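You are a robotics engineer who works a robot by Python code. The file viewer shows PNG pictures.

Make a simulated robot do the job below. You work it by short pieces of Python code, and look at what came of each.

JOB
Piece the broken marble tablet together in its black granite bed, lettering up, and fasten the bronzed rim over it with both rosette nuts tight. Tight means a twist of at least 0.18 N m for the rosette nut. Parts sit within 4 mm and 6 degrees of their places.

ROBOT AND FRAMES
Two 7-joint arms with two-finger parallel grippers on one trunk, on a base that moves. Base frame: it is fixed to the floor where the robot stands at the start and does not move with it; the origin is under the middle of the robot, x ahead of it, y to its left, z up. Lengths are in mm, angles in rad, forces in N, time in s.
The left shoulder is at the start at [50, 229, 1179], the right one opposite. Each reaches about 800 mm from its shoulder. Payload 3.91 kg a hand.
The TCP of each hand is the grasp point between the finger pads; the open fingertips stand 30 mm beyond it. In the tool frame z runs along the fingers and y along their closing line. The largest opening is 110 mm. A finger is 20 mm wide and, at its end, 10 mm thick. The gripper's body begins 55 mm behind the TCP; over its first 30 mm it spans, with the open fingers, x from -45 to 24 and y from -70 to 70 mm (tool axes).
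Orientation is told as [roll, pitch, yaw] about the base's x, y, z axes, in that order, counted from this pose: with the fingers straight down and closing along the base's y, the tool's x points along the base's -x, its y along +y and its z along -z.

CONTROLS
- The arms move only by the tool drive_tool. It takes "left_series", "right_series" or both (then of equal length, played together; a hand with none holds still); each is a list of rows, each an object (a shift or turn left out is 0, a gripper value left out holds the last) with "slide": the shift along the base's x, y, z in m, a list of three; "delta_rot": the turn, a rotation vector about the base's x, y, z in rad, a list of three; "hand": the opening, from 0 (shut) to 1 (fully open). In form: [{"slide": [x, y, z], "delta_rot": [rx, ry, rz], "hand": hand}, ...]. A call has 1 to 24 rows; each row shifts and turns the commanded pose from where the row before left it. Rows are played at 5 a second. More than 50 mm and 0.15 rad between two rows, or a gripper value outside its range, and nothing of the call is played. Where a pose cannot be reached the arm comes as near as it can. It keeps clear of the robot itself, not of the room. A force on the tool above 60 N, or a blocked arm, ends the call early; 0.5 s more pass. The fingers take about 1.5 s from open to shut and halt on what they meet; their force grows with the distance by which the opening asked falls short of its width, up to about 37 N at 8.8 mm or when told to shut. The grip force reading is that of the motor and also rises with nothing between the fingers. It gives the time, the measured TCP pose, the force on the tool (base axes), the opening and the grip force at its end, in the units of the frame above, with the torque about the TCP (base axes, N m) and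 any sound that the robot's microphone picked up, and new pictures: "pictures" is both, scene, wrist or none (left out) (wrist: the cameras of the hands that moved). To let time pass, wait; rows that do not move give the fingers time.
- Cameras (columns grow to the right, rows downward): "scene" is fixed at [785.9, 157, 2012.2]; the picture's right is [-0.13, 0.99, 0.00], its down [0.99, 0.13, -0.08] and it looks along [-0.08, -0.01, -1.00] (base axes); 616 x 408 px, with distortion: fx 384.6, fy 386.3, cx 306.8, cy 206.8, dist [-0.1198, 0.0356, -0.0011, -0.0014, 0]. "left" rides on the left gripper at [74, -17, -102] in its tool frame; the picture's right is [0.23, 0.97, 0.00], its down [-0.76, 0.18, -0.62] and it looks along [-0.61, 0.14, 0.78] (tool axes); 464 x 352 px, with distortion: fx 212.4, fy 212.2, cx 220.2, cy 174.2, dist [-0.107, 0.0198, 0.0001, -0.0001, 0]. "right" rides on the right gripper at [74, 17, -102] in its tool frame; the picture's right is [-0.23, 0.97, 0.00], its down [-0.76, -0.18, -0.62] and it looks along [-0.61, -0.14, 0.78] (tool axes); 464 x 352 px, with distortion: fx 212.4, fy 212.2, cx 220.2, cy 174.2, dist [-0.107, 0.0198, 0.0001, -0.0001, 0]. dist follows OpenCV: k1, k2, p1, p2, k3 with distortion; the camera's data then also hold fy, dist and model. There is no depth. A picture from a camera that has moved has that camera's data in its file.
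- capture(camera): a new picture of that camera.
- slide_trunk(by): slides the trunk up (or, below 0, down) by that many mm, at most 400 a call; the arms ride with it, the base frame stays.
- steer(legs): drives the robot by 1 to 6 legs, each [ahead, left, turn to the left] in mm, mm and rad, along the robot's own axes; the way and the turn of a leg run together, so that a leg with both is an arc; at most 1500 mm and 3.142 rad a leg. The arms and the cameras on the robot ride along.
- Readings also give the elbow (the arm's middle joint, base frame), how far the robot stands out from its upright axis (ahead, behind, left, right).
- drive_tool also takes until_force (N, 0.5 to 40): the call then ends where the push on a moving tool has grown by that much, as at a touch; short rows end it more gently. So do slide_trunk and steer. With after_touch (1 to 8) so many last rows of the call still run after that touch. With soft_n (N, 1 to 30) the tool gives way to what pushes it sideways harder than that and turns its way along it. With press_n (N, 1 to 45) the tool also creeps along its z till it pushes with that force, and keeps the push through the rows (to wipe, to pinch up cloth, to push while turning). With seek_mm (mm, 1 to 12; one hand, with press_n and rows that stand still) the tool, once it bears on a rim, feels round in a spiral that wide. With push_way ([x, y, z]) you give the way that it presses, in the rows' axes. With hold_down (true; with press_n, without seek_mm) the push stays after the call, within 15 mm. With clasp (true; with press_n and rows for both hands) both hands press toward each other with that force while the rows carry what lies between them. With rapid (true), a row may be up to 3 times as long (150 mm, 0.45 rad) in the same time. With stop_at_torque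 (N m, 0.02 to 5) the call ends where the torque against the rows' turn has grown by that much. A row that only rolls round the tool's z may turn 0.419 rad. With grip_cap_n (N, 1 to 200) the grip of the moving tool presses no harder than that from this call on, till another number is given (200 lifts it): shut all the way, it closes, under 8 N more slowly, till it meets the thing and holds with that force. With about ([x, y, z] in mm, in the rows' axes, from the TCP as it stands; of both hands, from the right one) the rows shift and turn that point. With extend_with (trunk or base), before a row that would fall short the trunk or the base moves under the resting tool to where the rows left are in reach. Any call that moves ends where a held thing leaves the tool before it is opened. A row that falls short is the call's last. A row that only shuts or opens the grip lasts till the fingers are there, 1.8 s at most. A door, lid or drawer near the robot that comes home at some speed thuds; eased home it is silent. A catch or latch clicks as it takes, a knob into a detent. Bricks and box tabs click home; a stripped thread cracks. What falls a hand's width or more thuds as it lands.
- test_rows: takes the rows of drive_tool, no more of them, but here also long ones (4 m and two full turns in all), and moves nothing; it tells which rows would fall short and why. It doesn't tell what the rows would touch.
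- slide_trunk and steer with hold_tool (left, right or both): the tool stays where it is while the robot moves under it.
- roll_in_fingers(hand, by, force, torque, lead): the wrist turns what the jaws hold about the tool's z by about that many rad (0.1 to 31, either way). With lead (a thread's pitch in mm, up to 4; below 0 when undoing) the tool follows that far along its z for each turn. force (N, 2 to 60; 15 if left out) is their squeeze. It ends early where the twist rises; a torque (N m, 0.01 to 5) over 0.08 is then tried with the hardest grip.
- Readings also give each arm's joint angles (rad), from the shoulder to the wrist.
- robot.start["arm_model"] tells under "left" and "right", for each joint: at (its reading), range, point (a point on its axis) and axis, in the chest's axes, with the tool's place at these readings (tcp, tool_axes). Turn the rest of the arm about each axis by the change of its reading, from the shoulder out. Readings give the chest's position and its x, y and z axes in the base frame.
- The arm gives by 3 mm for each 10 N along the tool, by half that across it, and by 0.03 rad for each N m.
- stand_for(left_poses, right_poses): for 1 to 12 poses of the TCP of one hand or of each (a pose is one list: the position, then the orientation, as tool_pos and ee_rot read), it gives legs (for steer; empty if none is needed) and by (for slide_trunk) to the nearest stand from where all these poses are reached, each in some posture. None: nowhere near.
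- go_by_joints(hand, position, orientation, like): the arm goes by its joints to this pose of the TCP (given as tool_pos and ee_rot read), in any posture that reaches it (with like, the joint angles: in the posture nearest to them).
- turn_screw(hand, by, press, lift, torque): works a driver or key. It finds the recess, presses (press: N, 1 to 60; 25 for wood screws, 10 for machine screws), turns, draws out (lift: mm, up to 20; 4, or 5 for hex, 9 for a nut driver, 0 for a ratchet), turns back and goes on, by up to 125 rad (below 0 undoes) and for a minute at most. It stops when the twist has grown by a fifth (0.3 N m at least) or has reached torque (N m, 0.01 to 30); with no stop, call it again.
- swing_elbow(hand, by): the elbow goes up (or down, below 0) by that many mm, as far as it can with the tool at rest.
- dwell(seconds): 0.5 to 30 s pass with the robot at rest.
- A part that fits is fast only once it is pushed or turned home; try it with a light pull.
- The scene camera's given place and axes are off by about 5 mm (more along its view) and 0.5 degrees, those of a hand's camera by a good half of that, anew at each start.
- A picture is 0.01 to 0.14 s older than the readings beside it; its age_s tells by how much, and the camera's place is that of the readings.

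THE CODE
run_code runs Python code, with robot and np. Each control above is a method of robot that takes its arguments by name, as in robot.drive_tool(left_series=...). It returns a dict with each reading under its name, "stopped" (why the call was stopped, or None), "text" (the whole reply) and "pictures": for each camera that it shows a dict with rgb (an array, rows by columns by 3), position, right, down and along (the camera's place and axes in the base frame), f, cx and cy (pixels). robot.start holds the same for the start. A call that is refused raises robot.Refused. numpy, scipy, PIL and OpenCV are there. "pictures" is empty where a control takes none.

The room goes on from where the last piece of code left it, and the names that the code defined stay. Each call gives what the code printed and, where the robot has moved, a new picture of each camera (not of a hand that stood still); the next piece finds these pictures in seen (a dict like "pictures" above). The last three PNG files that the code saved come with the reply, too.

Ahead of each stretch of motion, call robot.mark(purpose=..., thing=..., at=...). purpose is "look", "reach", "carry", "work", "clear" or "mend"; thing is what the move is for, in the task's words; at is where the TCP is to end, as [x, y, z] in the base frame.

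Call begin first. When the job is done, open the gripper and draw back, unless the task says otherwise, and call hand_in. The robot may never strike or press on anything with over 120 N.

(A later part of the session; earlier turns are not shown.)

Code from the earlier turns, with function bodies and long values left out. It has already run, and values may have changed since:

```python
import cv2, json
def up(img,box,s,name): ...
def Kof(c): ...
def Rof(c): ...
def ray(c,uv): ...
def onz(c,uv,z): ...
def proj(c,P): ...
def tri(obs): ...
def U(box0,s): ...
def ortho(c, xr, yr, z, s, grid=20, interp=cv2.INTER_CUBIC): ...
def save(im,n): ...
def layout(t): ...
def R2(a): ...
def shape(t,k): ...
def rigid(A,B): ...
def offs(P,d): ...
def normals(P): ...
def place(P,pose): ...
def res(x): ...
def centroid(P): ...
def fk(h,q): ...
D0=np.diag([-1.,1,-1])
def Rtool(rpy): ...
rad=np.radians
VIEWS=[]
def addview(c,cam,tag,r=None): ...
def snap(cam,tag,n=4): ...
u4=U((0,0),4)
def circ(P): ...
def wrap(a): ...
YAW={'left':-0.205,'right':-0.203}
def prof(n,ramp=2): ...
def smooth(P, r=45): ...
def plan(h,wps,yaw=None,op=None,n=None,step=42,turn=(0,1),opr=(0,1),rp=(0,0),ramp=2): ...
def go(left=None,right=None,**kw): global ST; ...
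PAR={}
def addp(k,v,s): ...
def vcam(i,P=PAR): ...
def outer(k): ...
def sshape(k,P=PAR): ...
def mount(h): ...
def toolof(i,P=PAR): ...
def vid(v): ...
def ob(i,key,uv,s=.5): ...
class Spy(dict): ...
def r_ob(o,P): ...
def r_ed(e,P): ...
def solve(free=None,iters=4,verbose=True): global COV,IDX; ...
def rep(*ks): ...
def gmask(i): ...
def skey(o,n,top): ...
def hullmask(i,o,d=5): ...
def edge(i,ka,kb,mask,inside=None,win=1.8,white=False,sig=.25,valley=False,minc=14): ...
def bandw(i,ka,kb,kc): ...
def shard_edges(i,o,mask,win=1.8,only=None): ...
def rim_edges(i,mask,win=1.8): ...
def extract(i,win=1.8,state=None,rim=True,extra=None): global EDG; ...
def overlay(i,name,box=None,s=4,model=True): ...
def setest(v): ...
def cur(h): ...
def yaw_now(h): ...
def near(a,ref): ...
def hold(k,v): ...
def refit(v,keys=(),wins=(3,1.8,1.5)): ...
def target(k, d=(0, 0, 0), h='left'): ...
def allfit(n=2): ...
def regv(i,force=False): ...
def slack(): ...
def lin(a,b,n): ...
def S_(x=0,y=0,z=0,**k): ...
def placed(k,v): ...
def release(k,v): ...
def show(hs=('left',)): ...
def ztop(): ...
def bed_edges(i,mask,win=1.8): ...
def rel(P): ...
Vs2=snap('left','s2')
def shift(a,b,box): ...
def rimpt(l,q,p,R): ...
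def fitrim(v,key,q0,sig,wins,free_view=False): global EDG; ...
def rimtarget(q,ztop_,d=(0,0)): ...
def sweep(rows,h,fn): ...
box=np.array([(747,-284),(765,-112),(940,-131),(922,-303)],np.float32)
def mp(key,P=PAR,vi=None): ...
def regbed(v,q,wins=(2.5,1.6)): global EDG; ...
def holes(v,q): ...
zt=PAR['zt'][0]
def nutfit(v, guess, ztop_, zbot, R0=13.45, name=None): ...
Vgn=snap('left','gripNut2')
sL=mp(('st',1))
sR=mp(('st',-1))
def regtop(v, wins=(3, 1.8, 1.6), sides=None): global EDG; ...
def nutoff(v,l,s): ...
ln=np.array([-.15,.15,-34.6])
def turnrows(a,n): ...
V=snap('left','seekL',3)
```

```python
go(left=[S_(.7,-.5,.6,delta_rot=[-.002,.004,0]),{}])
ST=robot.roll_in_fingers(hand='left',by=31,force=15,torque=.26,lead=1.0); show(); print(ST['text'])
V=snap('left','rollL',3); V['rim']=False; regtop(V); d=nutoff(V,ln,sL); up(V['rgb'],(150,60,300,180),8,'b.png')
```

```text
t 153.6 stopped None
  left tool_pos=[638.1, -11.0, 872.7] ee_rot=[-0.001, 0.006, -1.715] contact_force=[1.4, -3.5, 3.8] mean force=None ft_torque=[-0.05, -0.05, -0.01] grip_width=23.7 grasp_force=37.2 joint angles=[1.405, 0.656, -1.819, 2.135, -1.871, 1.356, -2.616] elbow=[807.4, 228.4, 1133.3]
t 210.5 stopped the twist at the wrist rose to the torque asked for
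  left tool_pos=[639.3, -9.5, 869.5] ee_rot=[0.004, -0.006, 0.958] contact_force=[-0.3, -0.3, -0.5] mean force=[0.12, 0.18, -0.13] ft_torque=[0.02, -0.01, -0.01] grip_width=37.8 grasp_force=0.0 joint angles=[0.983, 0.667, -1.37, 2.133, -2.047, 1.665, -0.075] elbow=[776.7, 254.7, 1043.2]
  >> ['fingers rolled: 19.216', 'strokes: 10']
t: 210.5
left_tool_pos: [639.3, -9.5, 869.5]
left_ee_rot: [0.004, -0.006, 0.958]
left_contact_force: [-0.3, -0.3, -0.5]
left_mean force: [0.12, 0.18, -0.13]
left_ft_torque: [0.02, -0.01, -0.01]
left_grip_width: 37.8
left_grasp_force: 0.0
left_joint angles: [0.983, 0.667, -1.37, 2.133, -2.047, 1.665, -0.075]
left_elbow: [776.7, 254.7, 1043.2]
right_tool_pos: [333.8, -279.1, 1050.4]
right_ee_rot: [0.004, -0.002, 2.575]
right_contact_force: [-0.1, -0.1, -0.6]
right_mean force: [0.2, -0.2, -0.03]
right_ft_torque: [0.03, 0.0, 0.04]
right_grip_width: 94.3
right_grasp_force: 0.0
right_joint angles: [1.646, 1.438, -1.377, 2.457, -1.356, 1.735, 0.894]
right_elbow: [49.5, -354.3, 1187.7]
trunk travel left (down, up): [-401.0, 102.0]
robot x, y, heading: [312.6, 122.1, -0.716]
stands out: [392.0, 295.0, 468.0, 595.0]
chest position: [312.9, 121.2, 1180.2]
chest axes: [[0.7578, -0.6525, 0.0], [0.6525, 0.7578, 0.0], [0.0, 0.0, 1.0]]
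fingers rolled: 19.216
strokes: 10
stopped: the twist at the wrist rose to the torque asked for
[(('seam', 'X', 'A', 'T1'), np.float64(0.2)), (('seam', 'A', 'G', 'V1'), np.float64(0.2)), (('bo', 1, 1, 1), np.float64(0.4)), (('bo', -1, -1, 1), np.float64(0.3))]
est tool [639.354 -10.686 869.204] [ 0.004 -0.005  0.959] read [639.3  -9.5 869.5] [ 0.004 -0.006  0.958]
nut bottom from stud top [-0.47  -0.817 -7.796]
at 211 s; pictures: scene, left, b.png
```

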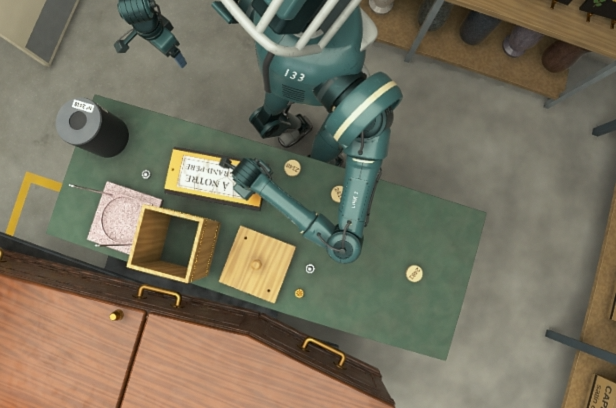

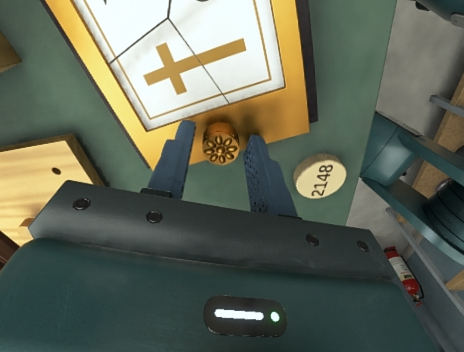

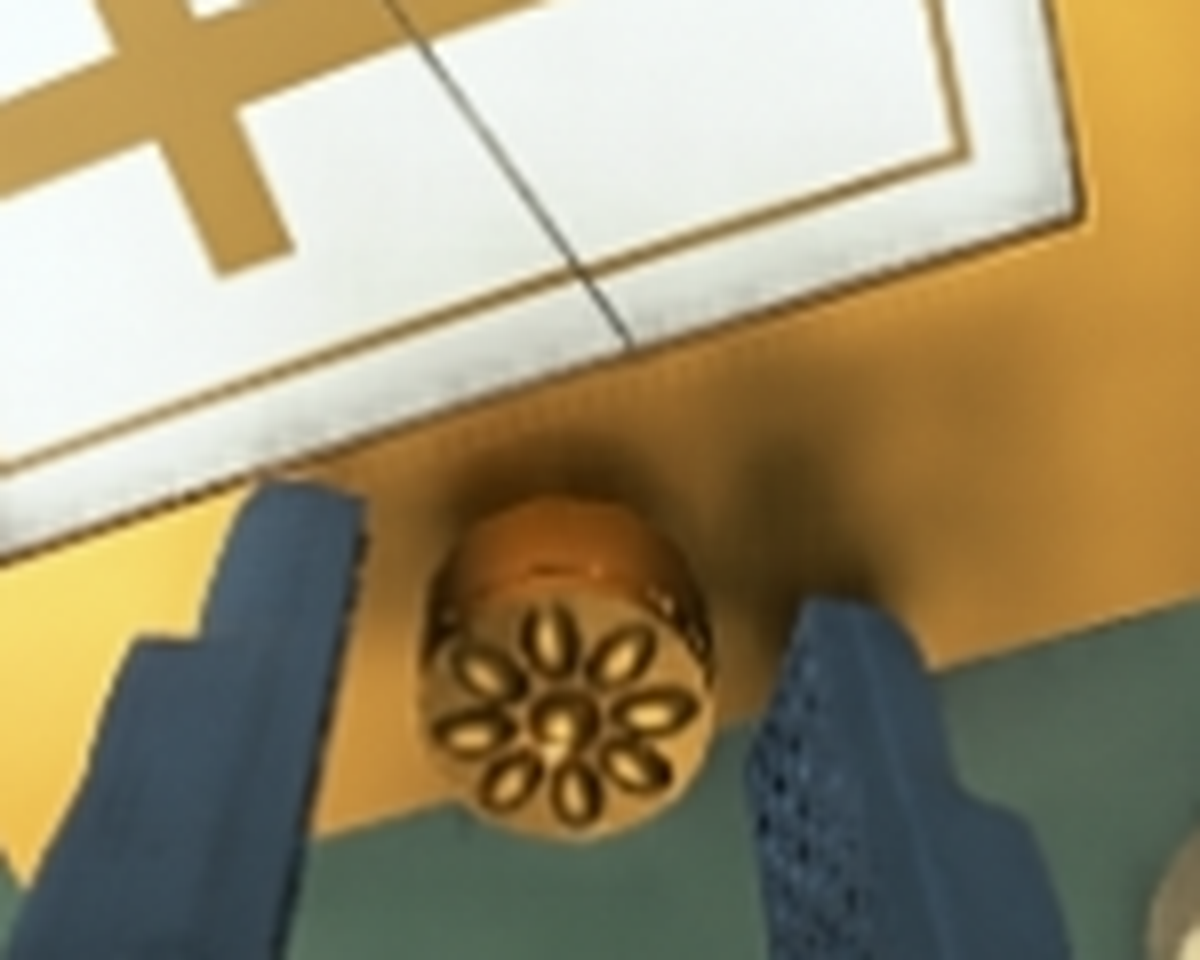

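```python
VrollL=V; YAW['left']=.958
c=vcam(vid(Vs2)); pet=onz(c,[u4(*p) for p in[(862,69),(889,68),(907,88),(906,117),(890,135),(864,136),(846,118),(845,91)]],813); pc=pet.mean(0)
ang=np.degrees(np.angle(np.mean(np.exp(8j*np.arctan2(pet[:,1]-pc[1],pet[:,0]-pc[0]))))/8); print(pc,ang)
y=min([ang+22.5+45*k for k in range(-2,6)],key=lambda a:abs(a-92)); print(y)
c0=cur('left')[0]; g=PAR['nut1'][:2].copy()
robot.mark(purpose='reach',thing='second rosette nut',at=[float(g[0]),float(g[1]),833.5])
rows=plan('left',[[c0[0],c0[1],928],[g[0]-8,g[1]-4,918],[*g,872]],rad(y),op=46,opr=(.12,1),turn=(.12,.95),step=44); tr=robot.test_rows(left_series=rows)['text']; print(len(rows),tr); assert tr.startswith('every')
go(left=(rows+[{},{}])[:24])
Vn=snap('left','hovNut1'); Vn['rim']=False; regv(vid(Vn)); setest(Vn); ctr,l=nutfit(Vn,g,zt+13.3,zt,name='a.png')
```

```text
[948.919 157.732 813.   ] 8.103865376567718
75.60386537656771
12 every row is in reach
t 213.4 stopped None
  left tool_pos=[949.2, 156.7, 871.9] ee_rot=[0.001, -0.003, 1.321] contact_force=[0.4, -0.2, -0.1] mean force=[0.15, -0.04, -0.07] ft_torque=[-0.03, -0.01, 0.0] grip_width=45.5 grasp_force=0.0 joint angles=[0.965, 1.168, -1.133, 1.489, -1.789, 1.429, -0.824] elbow=[771.0, 396.4, 1106.9]
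est tool [949.293 156.925 871.817] [ 0.    -0.003  1.32 ] read [949.2 156.7 871.9] [ 0.001 -0.003  1.321]
nut [949.492 156.702  12.357] sd 1.02 bottom centre in tool [ -0.392  -0.285 -73.107]
at 213 s; pictures: scene, left, a.png
```

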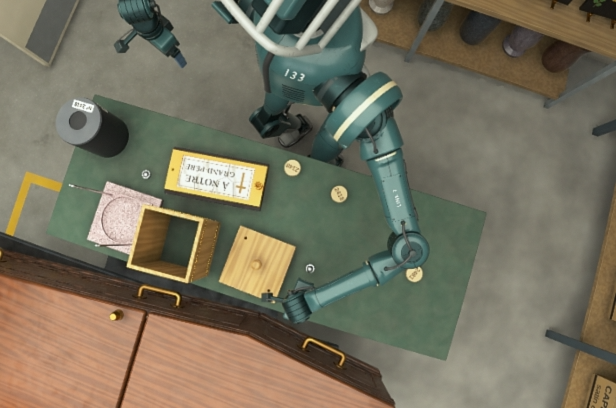

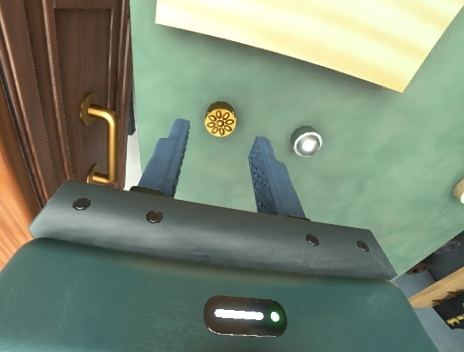

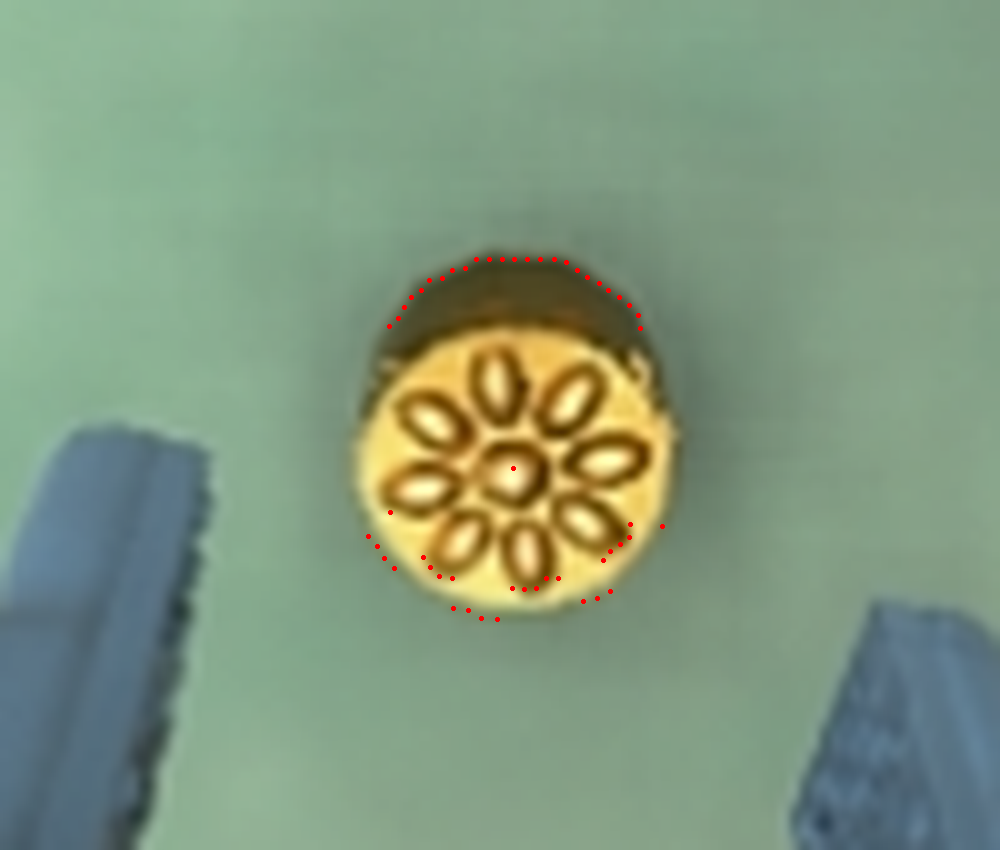

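```python
u8=U((150,60),8); Vseek=[v for v in VIEWS if v['tag']=='seekL'][0]
for hc in(13.7,14.7,15.7,16.7):
    print(hc,onz(vcam(vid(VrollL)),[u8(565,722)],834.3+hc)[0]-sL,onz(vcam(vid(Vseek)),[u8(570,698)],837.4+hc)[0]-sL)
g=np.array([949.3,157.2])
go(left=plan('left',[[*g,855],[*g,zt+35.4]],None,step=20,op=37,rp=(.001,.002),turn=(0,.8))+[{}]+[{'hand':0}])
Vgn2=snap('left','gripNut1'); Vgn2['rim']=False; regv(vid(Vgn2)); setest(Vgn2)
save(np.hstack([cv2.resize(v['rgb'][105:180,180:262],None,fx=10,fy=10,interpolation=cv2.INTER_CUBIC) for v in(Vgn,Vgn2)]),'a.png')
print(shift(Vgn['rgb'],Vgn2['rgb'],(206,118,238,166)))
```

```text
13.7 [0.589 1.627 5.599] [-0.228 -1.031  8.699]
14.7 [0.357 1.034 6.599] [-0.289 -0.428  9.699]
15.7 [0.125 0.44  7.599] [-0.351  0.176 10.699]
16.7 [-0.107 -0.153  8.599] [-0.412  0.78  11.699]
t 214.9 stopped None
  left tool_pos=[949.5, 158.1, 836.4] ee_rot=[0.004, 0.006, 1.321] contact_force=[0.2, 0.1, 0.3] mean force=[0.2, 0.02, 0.1] ft_torque=[0.01, -0.01, -0.03] grip_width=23.4 grasp_force=36.8 joint angles=[0.909, 1.134, -1.15, 1.431, -1.801, 1.346, -0.846] elbow=[771.8, 391.0, 1096.2]
est tool [949.242 157.307 835.563] [0.004 0.008 1.321] read [949.5 158.1 836.4] [0.004 0.006 1.321]
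(0.6726795610462456, array([[ 1.   ,  0.   , -0.911],
       [ 0.   ,  1.   ,  0.246]], dtype=float32))
at 215 s; pictures: scene, left, a.png
```

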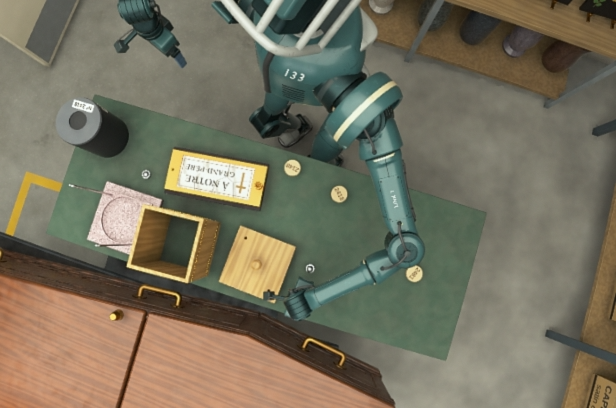

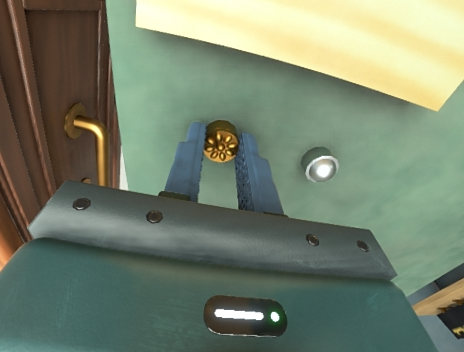

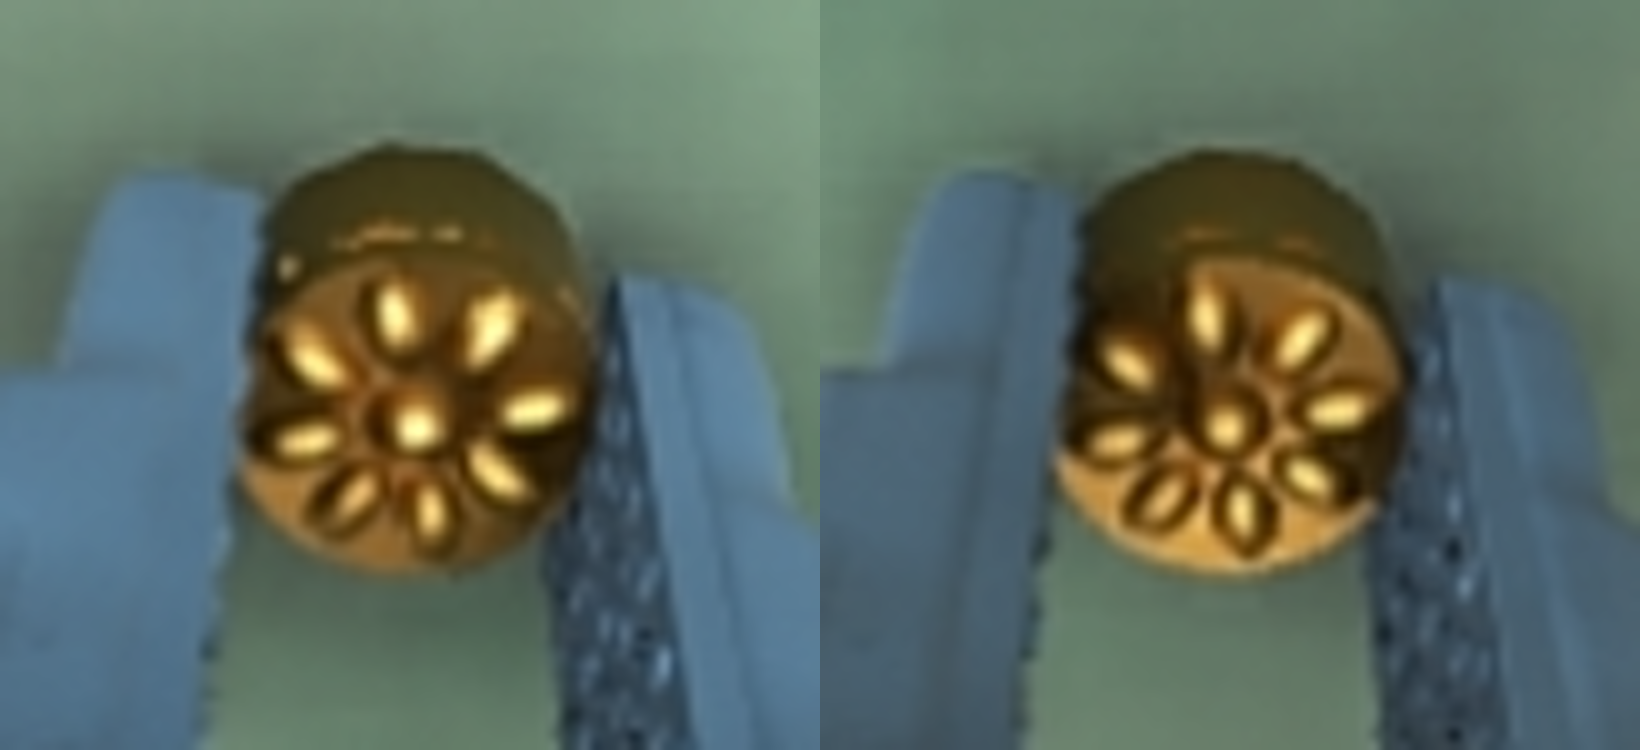

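```python
def inhand(v,uv,zb):
    i=vid(v); c=vcam(i); p,R=toolof(i); Rd=R@D0; o=Rd.T@(c['position']-p); d=Rd.T@ray(c,uv)[0]; P=o+d*((zb+15.9-o[2])/d[2]); return np.r_[P[:2],zb]
print(inhand(Vseek,u8(570,698),-34.6)); ln2=inhand(Vgn2,u8(570,698)+[-.7,.15],-36.7); print(ln2)
c0=cur('left')[0]
robot.mark(purpose='carry',thing='second rosette nut',at=[float(sR[0]),float(sR[1]),874.5])
rows=plan('left',[[c0[0]-3,c0[1]-2,920],[640,-30,925],[sR[0],sR[1]+10,920],[sR[0],sR[1],897]],rad(140),turn=(.1,.95),step=44); tr=robot.test_rows(left_series=rows)['text']; print(len(rows),tr); assert tr.startswith('every')
hand_out=np.array([(106,-20,-100),(95,10,-100),(90,-45,-100),(24,70,-60),(24,-70,-60),(-45,70,-60),(-45,-70,-60)])
cl=sweep(rows,'left',lambda p,R:min(-cv2.pointPolygonTest(box,(float(x),float(y)),True) for x,y,z in p+hand_out@R.T)); print(np.round(cl)); assert min(cl)>30
go(left=(rows+[{},{}])[:24]); print([l for l in ST['text'].split('\n') if 'allow' in l])
V=snap('left','overStudR'); V['rim']=False; regtop(V); nutoff(V,ln2,sR); overlay(vid(V),'a.png',model=False); up(V['rgb'],(150,60,300,180),8,'b.png')
```

```text
[ -1.393   0.223 -34.6  ]
[  0.077   0.098 -36.7  ]
18 every row is in reach
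[180. 179. 168. 143. 119.  95.  72.  50.  30.  36.  41.  41.  36.  32.  28.  24.  31.  35.]
Traceback (most recent call last):
  File "code59", line 9, in <module>
    cl=sweep(rows,'left',lambda p,R:min(-cv2.pointPolygonTest(box,(float(x),float(y)),True) for x,y,z in p+hand_out@R.T)); print(np.round(cl)); assert min(cl)>30
                                                                                                                                                       ^^^^^^^^^^
AssertionError
at 215 s; pictures: scene
```

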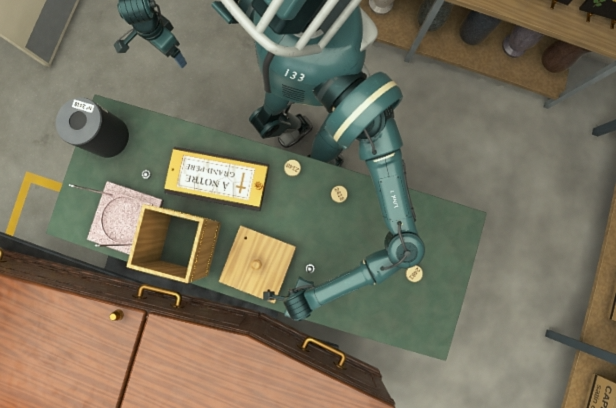

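```python
ps=[robot.capture(camera='scene')['pictures']['scene']['rgb'].astype(float) for _ in range(4)]; c=vcam(0); c['rgb']=np.mean(ps,0).astype(np.uint8)
p0=cur('left')[0]; zc=p0[2]+103
im=ortho(c,(p0[0]-130,p0[0]+130),(p0[1]-140,p0[1]+120),zc,5,grid=0)
for r_ in(75,90,100,110,123): cv2.circle(im,(700,650),r_*5,(255,0,0),1)
save(im,'a.png')
vr=[v for v in VIEWS if v['tag']=='overRE'][0]; print(onz(vcam(vid(vr)),[u4(408,167)],zt),sR)
```

```text
[[ 748.262 -286.74   798.708]] [ 624.073 -285.358  842.401]
at 215 s; pictures: a.png
```

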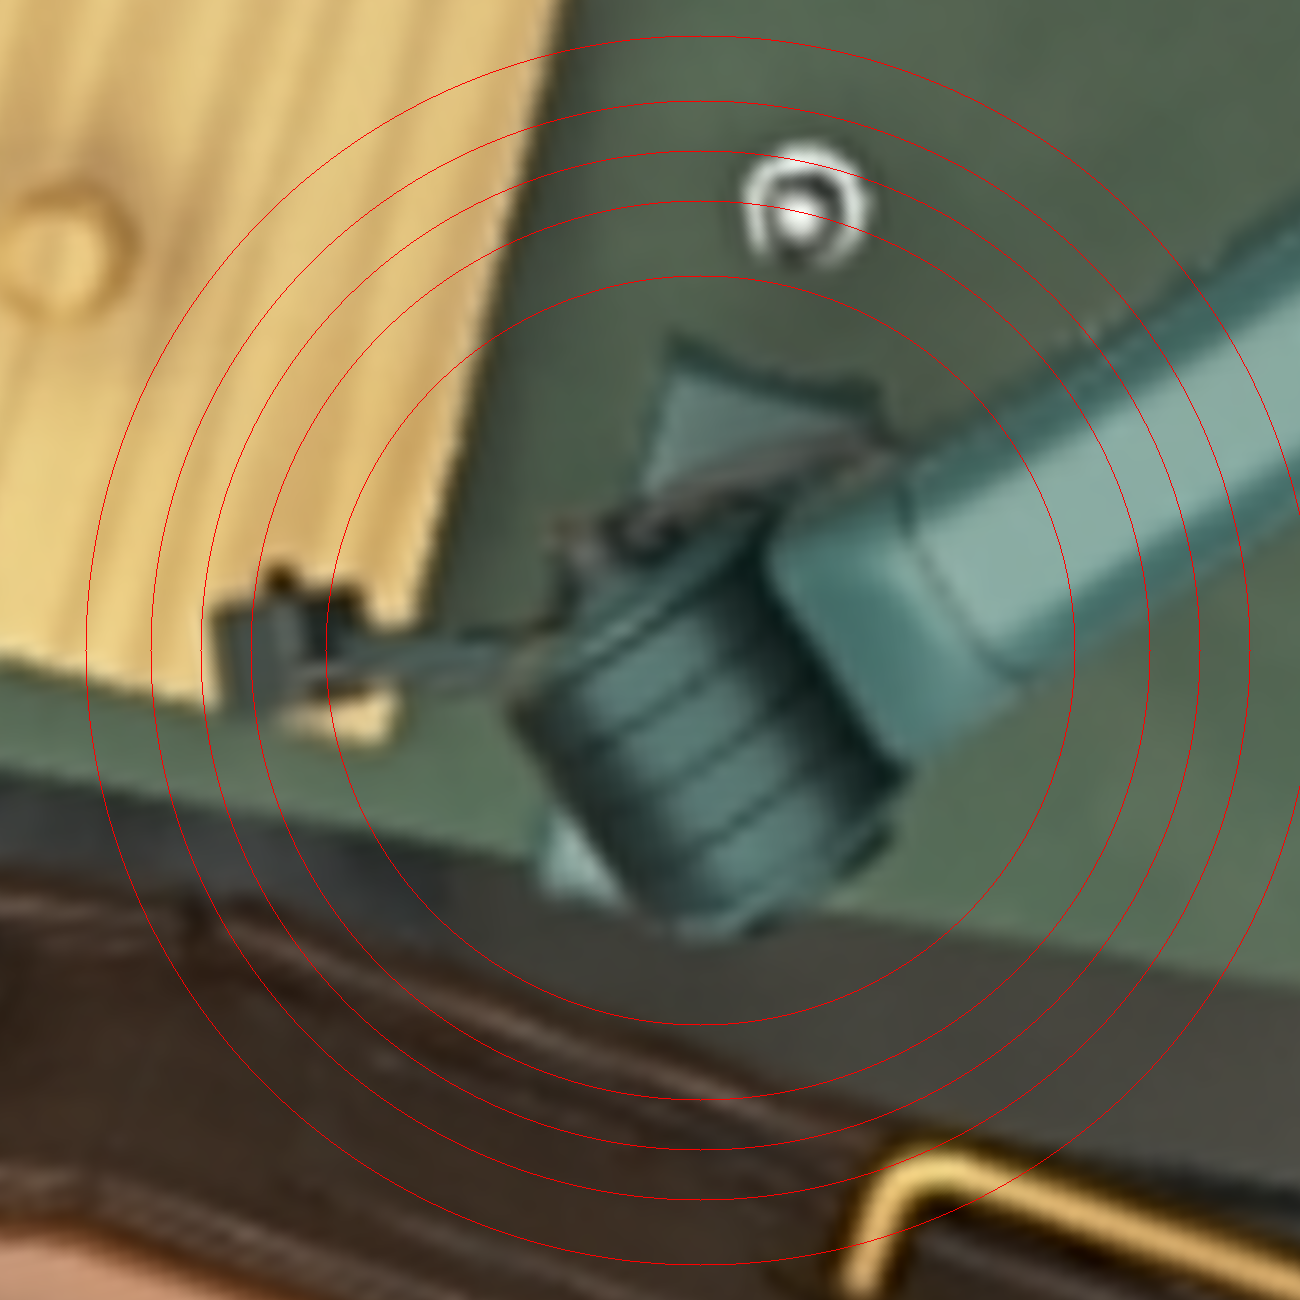

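```python
rows=plan('left',[[c0[0]-3,c0[1]-2,920],[626,-15,925],[sR[0],sR[1]+10,920],[sR[0],sR[1],897]],rad(135),turn=(.3,1),step=44); tr=robot.test_rows(left_series=rows)['text']; print(len(rows),tr); assert tr.startswith('every')
hand_out=np.array([(97,-10,-100),(93,-33,-100),(24,70,-60),(24,-70,-60),(-45,20,-60),(-45,-20,-60),(-24,70,-60),(-24,-70,-60)])
cl=sweep(rows,'left',lambda p,R:min(-cv2.pointPolygonTest(box,(float(x),float(y)),True) for x,y,z in p+hand_out@R.T)); print(np.round(cl)); assert min(cl)>30
go(left=(rows+[{},{}])[:24]); print([l for l in ST['text'].split('\n') if 'allow' in l])
V=snap('left','overStudR'); V['rim']=False; regtop(V); nutoff(V,ln2,sR); overlay(vid(V),'a.png',model=False); up(V['rgb'],(150,60,300,180),8,'b.png')
```

```text
19 every row is in reach
[191. 190. 180. 158. 134. 111.  88.  68.  54.  58.  74.  80.  70.  61.  52.  43.  43.  54.  55.]
t 219.2 stopped None
  left tool_pos=[624.3, -285.1, 896.2] ee_rot=[-0.002, 0.002, 2.357] contact_force=[1.0, 0.1, -0.4] mean force=[0.4, -0.22, -0.92] ft_torque=[0.0, -0.01, 0.04] grip_width=23.4 grasp_force=37.1 joint angles=[1.26, -0.202, -1.374, 0.883, -1.972, 1.573, 0.983] elbow=[663.8, 10.5, 1093.3]
["left joints allow a turn about the tool's z of: [4.014, -2.094]"]
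[(('seam', 'OTT', 'RE', 'T3'), np.float64(0.3)), (('seam', 'A', 'OTT', 'T2'), np.float64(0.3)), (('seam', 'OTT', 'ERE', 'V4'), np.float64(0.7)), (('bo', 1, 1, 1), np.float64(0.3)), (('bo', 1, -1, 0), np.float64(0.2))]
est tool [ 624.129 -284.916  895.692] [-0.002  0.003  2.357] read [ 624.3 -285.1  896.2] [-0.002  0.002  2.357]
nut bottom from stud top [ 0.058  0.418 16.591]
at 219 s; pictures: scene, left, a.png, b.png
```

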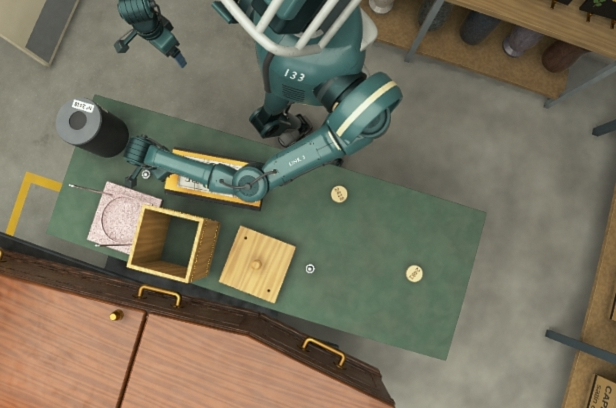

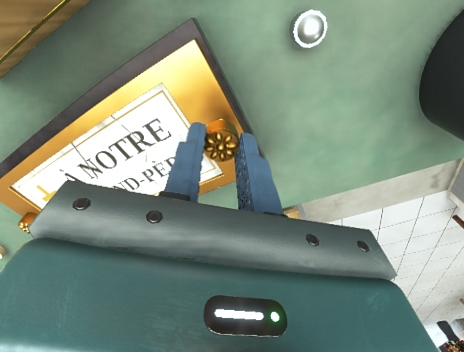

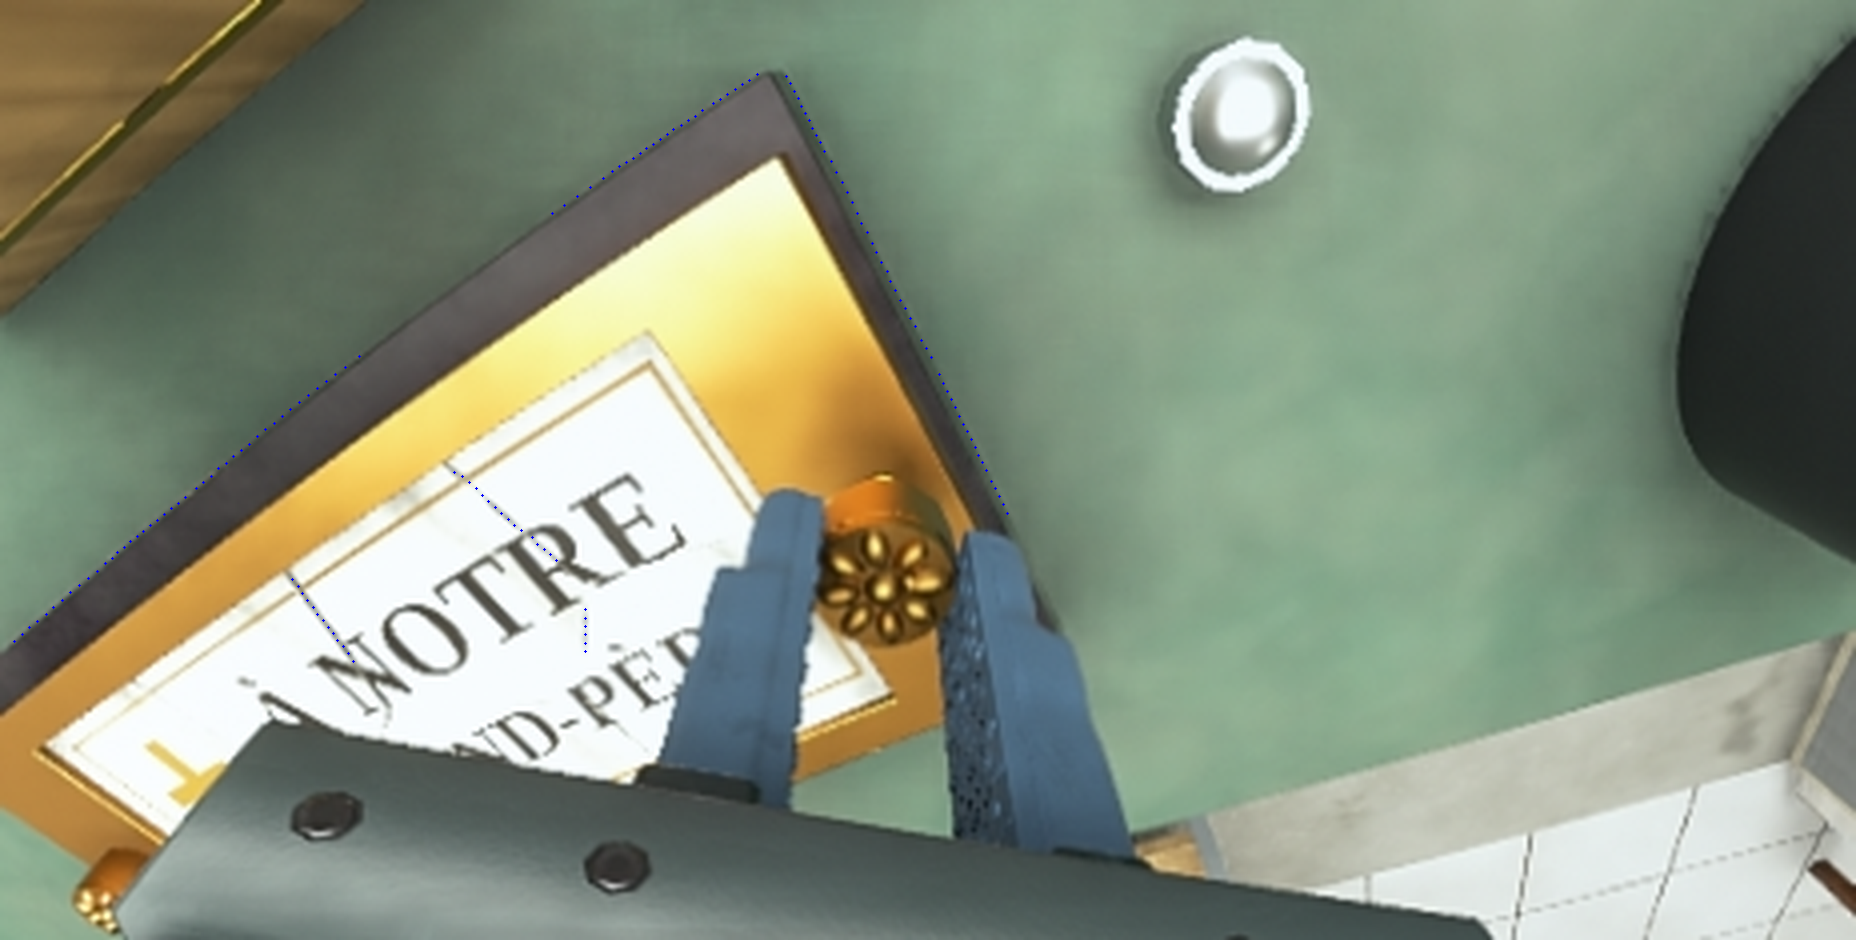

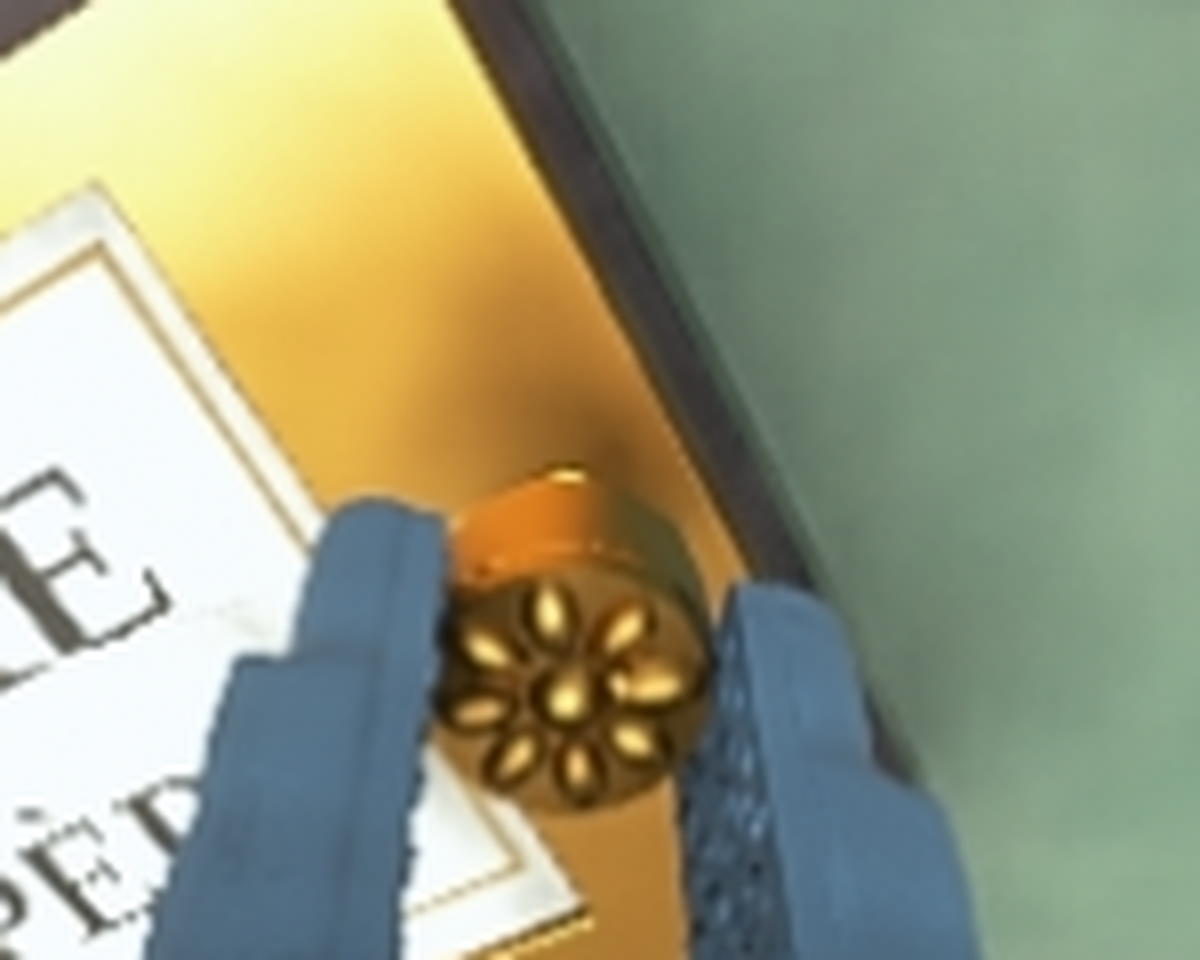

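```python
go(left=[S_(0,-.2,-7),S_(0,-.1,-6.8),{},{}])
V=snap('left','nearStudR',3); V['rim']=False; regtop(V); d=nutoff(V,ln2,sR)
assert np.abs(d[:2]).max()<2.5
n=int(np.ceil((d[2]+5)/1.6))
go(left=[S_(-d[0]*.9,-d[1]*.9,-.5)]+[S_(0,0,-(d[2]+5)/n)]*n+[{},{}],until_force=6)
V=snap('left','onStudR',3); V['rim']=False; regtop(V); d=nutoff(V,ln2,sR)
```

```text
t 220.1 stopped None
  left tool_pos=[624.8, -284.3, 882.0] ee_rot=[-0.002, 0.0, 2.357] contact_force=[-0.4, -0.4, -0.6] mean force=[0.11, 0.09, -0.35] ft_torque=[-0.01, -0.01, 0.02] grip_width=23.4 grasp_force=37.1 joint angles=[1.239, -0.208, -1.386, 0.86, -1.981, 1.546, 0.97] elbow=[662.9, 15.6, 1086.5]
[(('seam', 'OTT', 'RE', 'T3'), np.float64(0.3)), (('seam', 'A', 'OTT', 'T2'), np.float64(0.1)), (('seam', 'OTT', 'ERE', 'V4'), np.float64(0.7)), (('bo', 1, 1, 1), np.float64(0.7)), (('bo', 1, -1, 0), np.float64(0.2))]
est tool [ 624.603 -284.734  881.67 ] [-0.001  0.     2.357] read [ 624.8 -284.3  882. ] [-0.002  0.     2.357]
nut bottom from stud top [0.439 0.62  2.569]
t 222.0 stopped stopped in row 7 (left hand): the force on the tool changed by as much as was asked; the commanded pose now lies on the row's line, as far along as the tool got
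  left tool_pos=[623.7, -285.2, 875.4] ee_rot=[-0.002, 0.0, 2.357] contact_force=[-0.2, -0.1, 0.4] mean force=None ft_torque=[0.03, 0.01, 0.04] grip_width=23.4 grasp_force=36.7 joint angles=[1.23, -0.215, -1.393, 0.845, -1.986, 1.532, 0.965] elbow=[660.8, 11.3, 1083.3]
  >> ["stopped in row 7 (left hand): the force on the tool changed by as much as was asked; the commanded pose now lies on the row's line, as far along as the tool got"]
[(('seam', 'OTT', 'RE', 'T3'), np.float64(0.2)), (('seam', 'A', 'OTT', 'T2'), np.float64(0.3)), (('seam', 'OTT', 'ERE', 'V4'), np.float64(0.4)), (('bo', 1, 1, 1), np.float64(0.5)), (('bo', 1, -1, 0), np.float64(0.1))]
est tool [ 624.081 -285.135  874.893] [-0.001  0.001  2.357] read [ 623.7 -285.2  875.4] [-0.002  0.     2.357]
nut bottom from stud top [-0.061  0.218 -4.208]
at 222 s; pictures: scene, left
```

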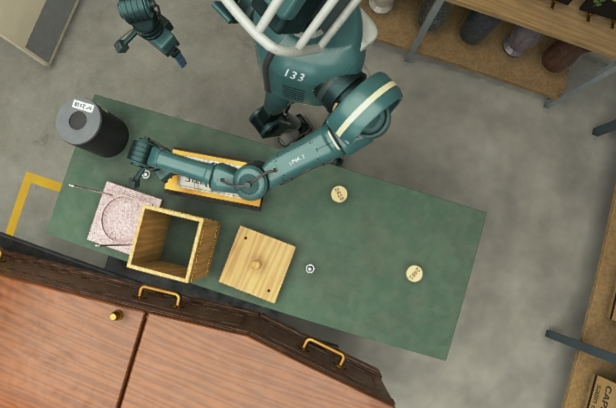

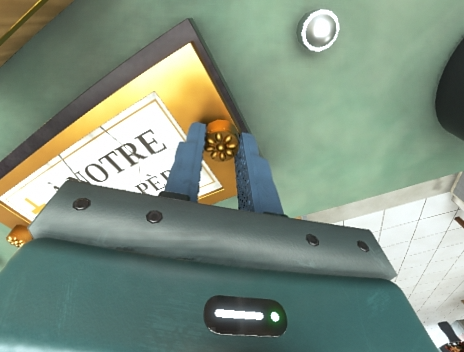

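```python
robot.mark(purpose='work',thing='second rosette nut',at=[float(sR[0]),float(sR[1]),871.])
go(left=turnrows(3.14,8),press_n=4,stop_at_torque=.2)
assert ST['stopped'] is None
ST=robot.roll_in_fingers(hand='left',by=28,force=15,torque=.26,lead=1.0); show()
V=snap('left','rollR',3); V['rim']=False; VrollR=V; regtop(V); d=nutoff(V,ln2,sR); up(V['rgb'],(150,60,300,180),8,'b.png')
```

```text
t 224.3 stopped None
  left tool_pos=[624.1, -285.6, 874.9] ee_rot=[-0.002, 0.001, -0.786] contact_force=[1.1, -0.2, 2.1] mean force=None ft_torque=[0.02, -0.02, 0.04] grip_width=23.4 grasp_force=36.8 joint angles=[1.333, -0.206, -1.602, 0.843, -1.758, 1.429, -2.149] elbow=[665.2, 7.8, 1111.2]
t 277.5 stopped the twist at the wrist rose to the torque asked for
  left tool_pos=[623.2, -285.5, 873.2] ee_rot=[0.004, 0.019, 1.275] contact_force=[0.0, -1.2, 0.5] mean force=[0.29, -0.01, 0.22] ft_torque=[0.01, -0.01, 0.0] grip_width=37.5 grasp_force=0.0 joint angles=[1.389, -0.197, -1.721, 0.866, -1.632, 1.351, -0.073] elbow=[670.9, 10.8, 1121.8]
  >> ['fingers rolled: 17.82', 'strokes: 9']
[(('bo', 1, 1, 1), np.float64(0.4)), (('bo', 1, -1, 0), np.float64(0.6)), (('bo', -1, -1, 1), np.float64(0.3))]
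est tool [ 624.327 -285.957  872.709] [0.002 0.02  1.275] read [ 623.2 -285.5  873.2] [0.004 0.019 1.275]
nut bottom from stud top [-0.102 -1.163 -6.386]
at 278 s; pictures: scene, left, b.png
```

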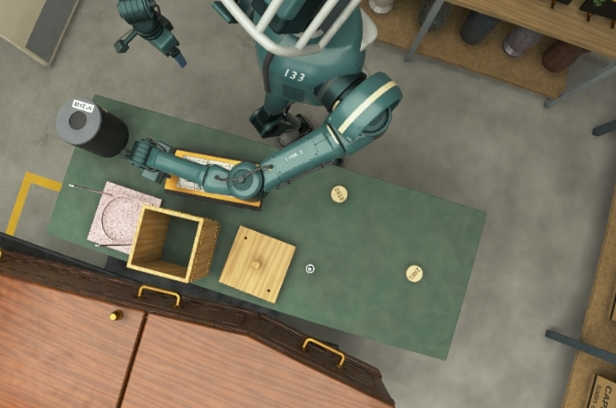

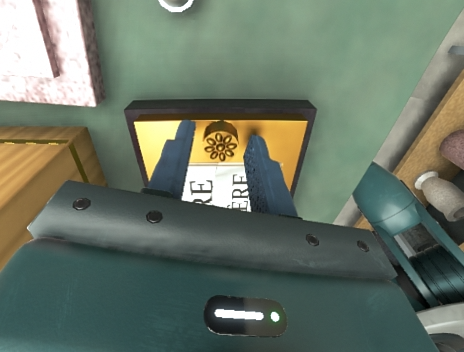

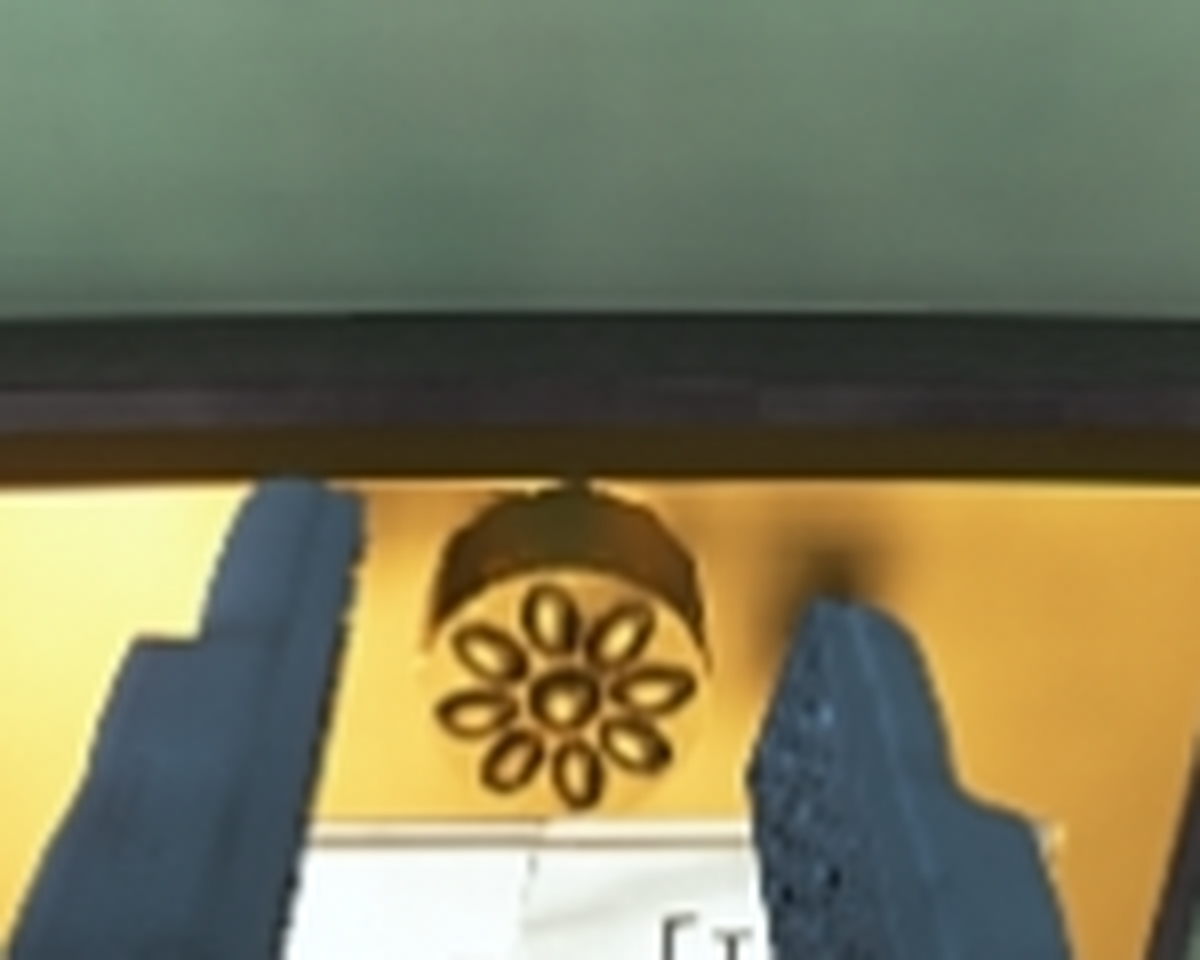

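```python
def zaxis(v,uv,s):
    c=vcam(vid(v)); d=ray(c,uv)[0]; t=((s-c['position'])[:2]@d[:2])/(d[:2]@d[:2]); return (c['position']+t*d)[2]-15.9
zl,zr2=zaxis(VrollL,u8(565,722),sL+[-.14,.3,0]),zaxis(VrollR,u8(565,698),sR); print('nut bottoms',zl,zr2,'rim top seated',zt+PAR['hb'][0]+PAR['hrim'][0])
assert abs(zr2-834.2)<1.3
YAW['left']=1.275; c0=cur('left')[0]
robot.mark(purpose='clear',thing='second rosette nut',at=[670,60,1010])
rows=plan('left',[[c0[0],c0[1],960],[640,-100,1000],[670,60,1010]],op=70,opr=(.15,1)); tr=robot.test_rows(left_series=rows)['text']; print(len(rows),tr); assert tr.startswith('every')
go(left=rows)
Vf=snap('left','final'); Vf['rim']=False; up(Vf['rgb'],(0,0,464,235),4,'a.png')
ps=[robot.capture(camera='scene')['pictures']['scene']['rgb'].astype(float) for _ in range(4)]; c=vcam(0); c['rgb']=np.mean(ps,0).astype(np.uint8)
save(np.rot90(ortho(c,(530,740),(-330,40),834,4,grid=0),2).copy(),'b.png')
save(np.vstack([ortho(vcam(0),(400,1100),(-740,740),812,1,0),ortho(c,(400,1100),(-740,740),812,1,0)]),'c.png')
```

```text
nut bottoms 834.4567072310073 834.3203565315783 rim top seated 833.9334098915099
13 every row is in reach
t 280.5 stopped None
  left tool_pos=[670.0, 61.0, 1009.7] ee_rot=[0.003, 0.004, 1.274] contact_force=[0.0, 0.4, -0.8] mean force=None ft_torque=[-0.06, -0.01, 0.0] grip_width=69.8 grasp_force=0.1 joint angles=[1.674, 1.0, -1.602, 2.382, -1.492, 1.562, 0.225] elbow=[802.3, 331.0, 1198.8]
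at 281 s; pictures: scene, left, a.png, b.png, c.png
```

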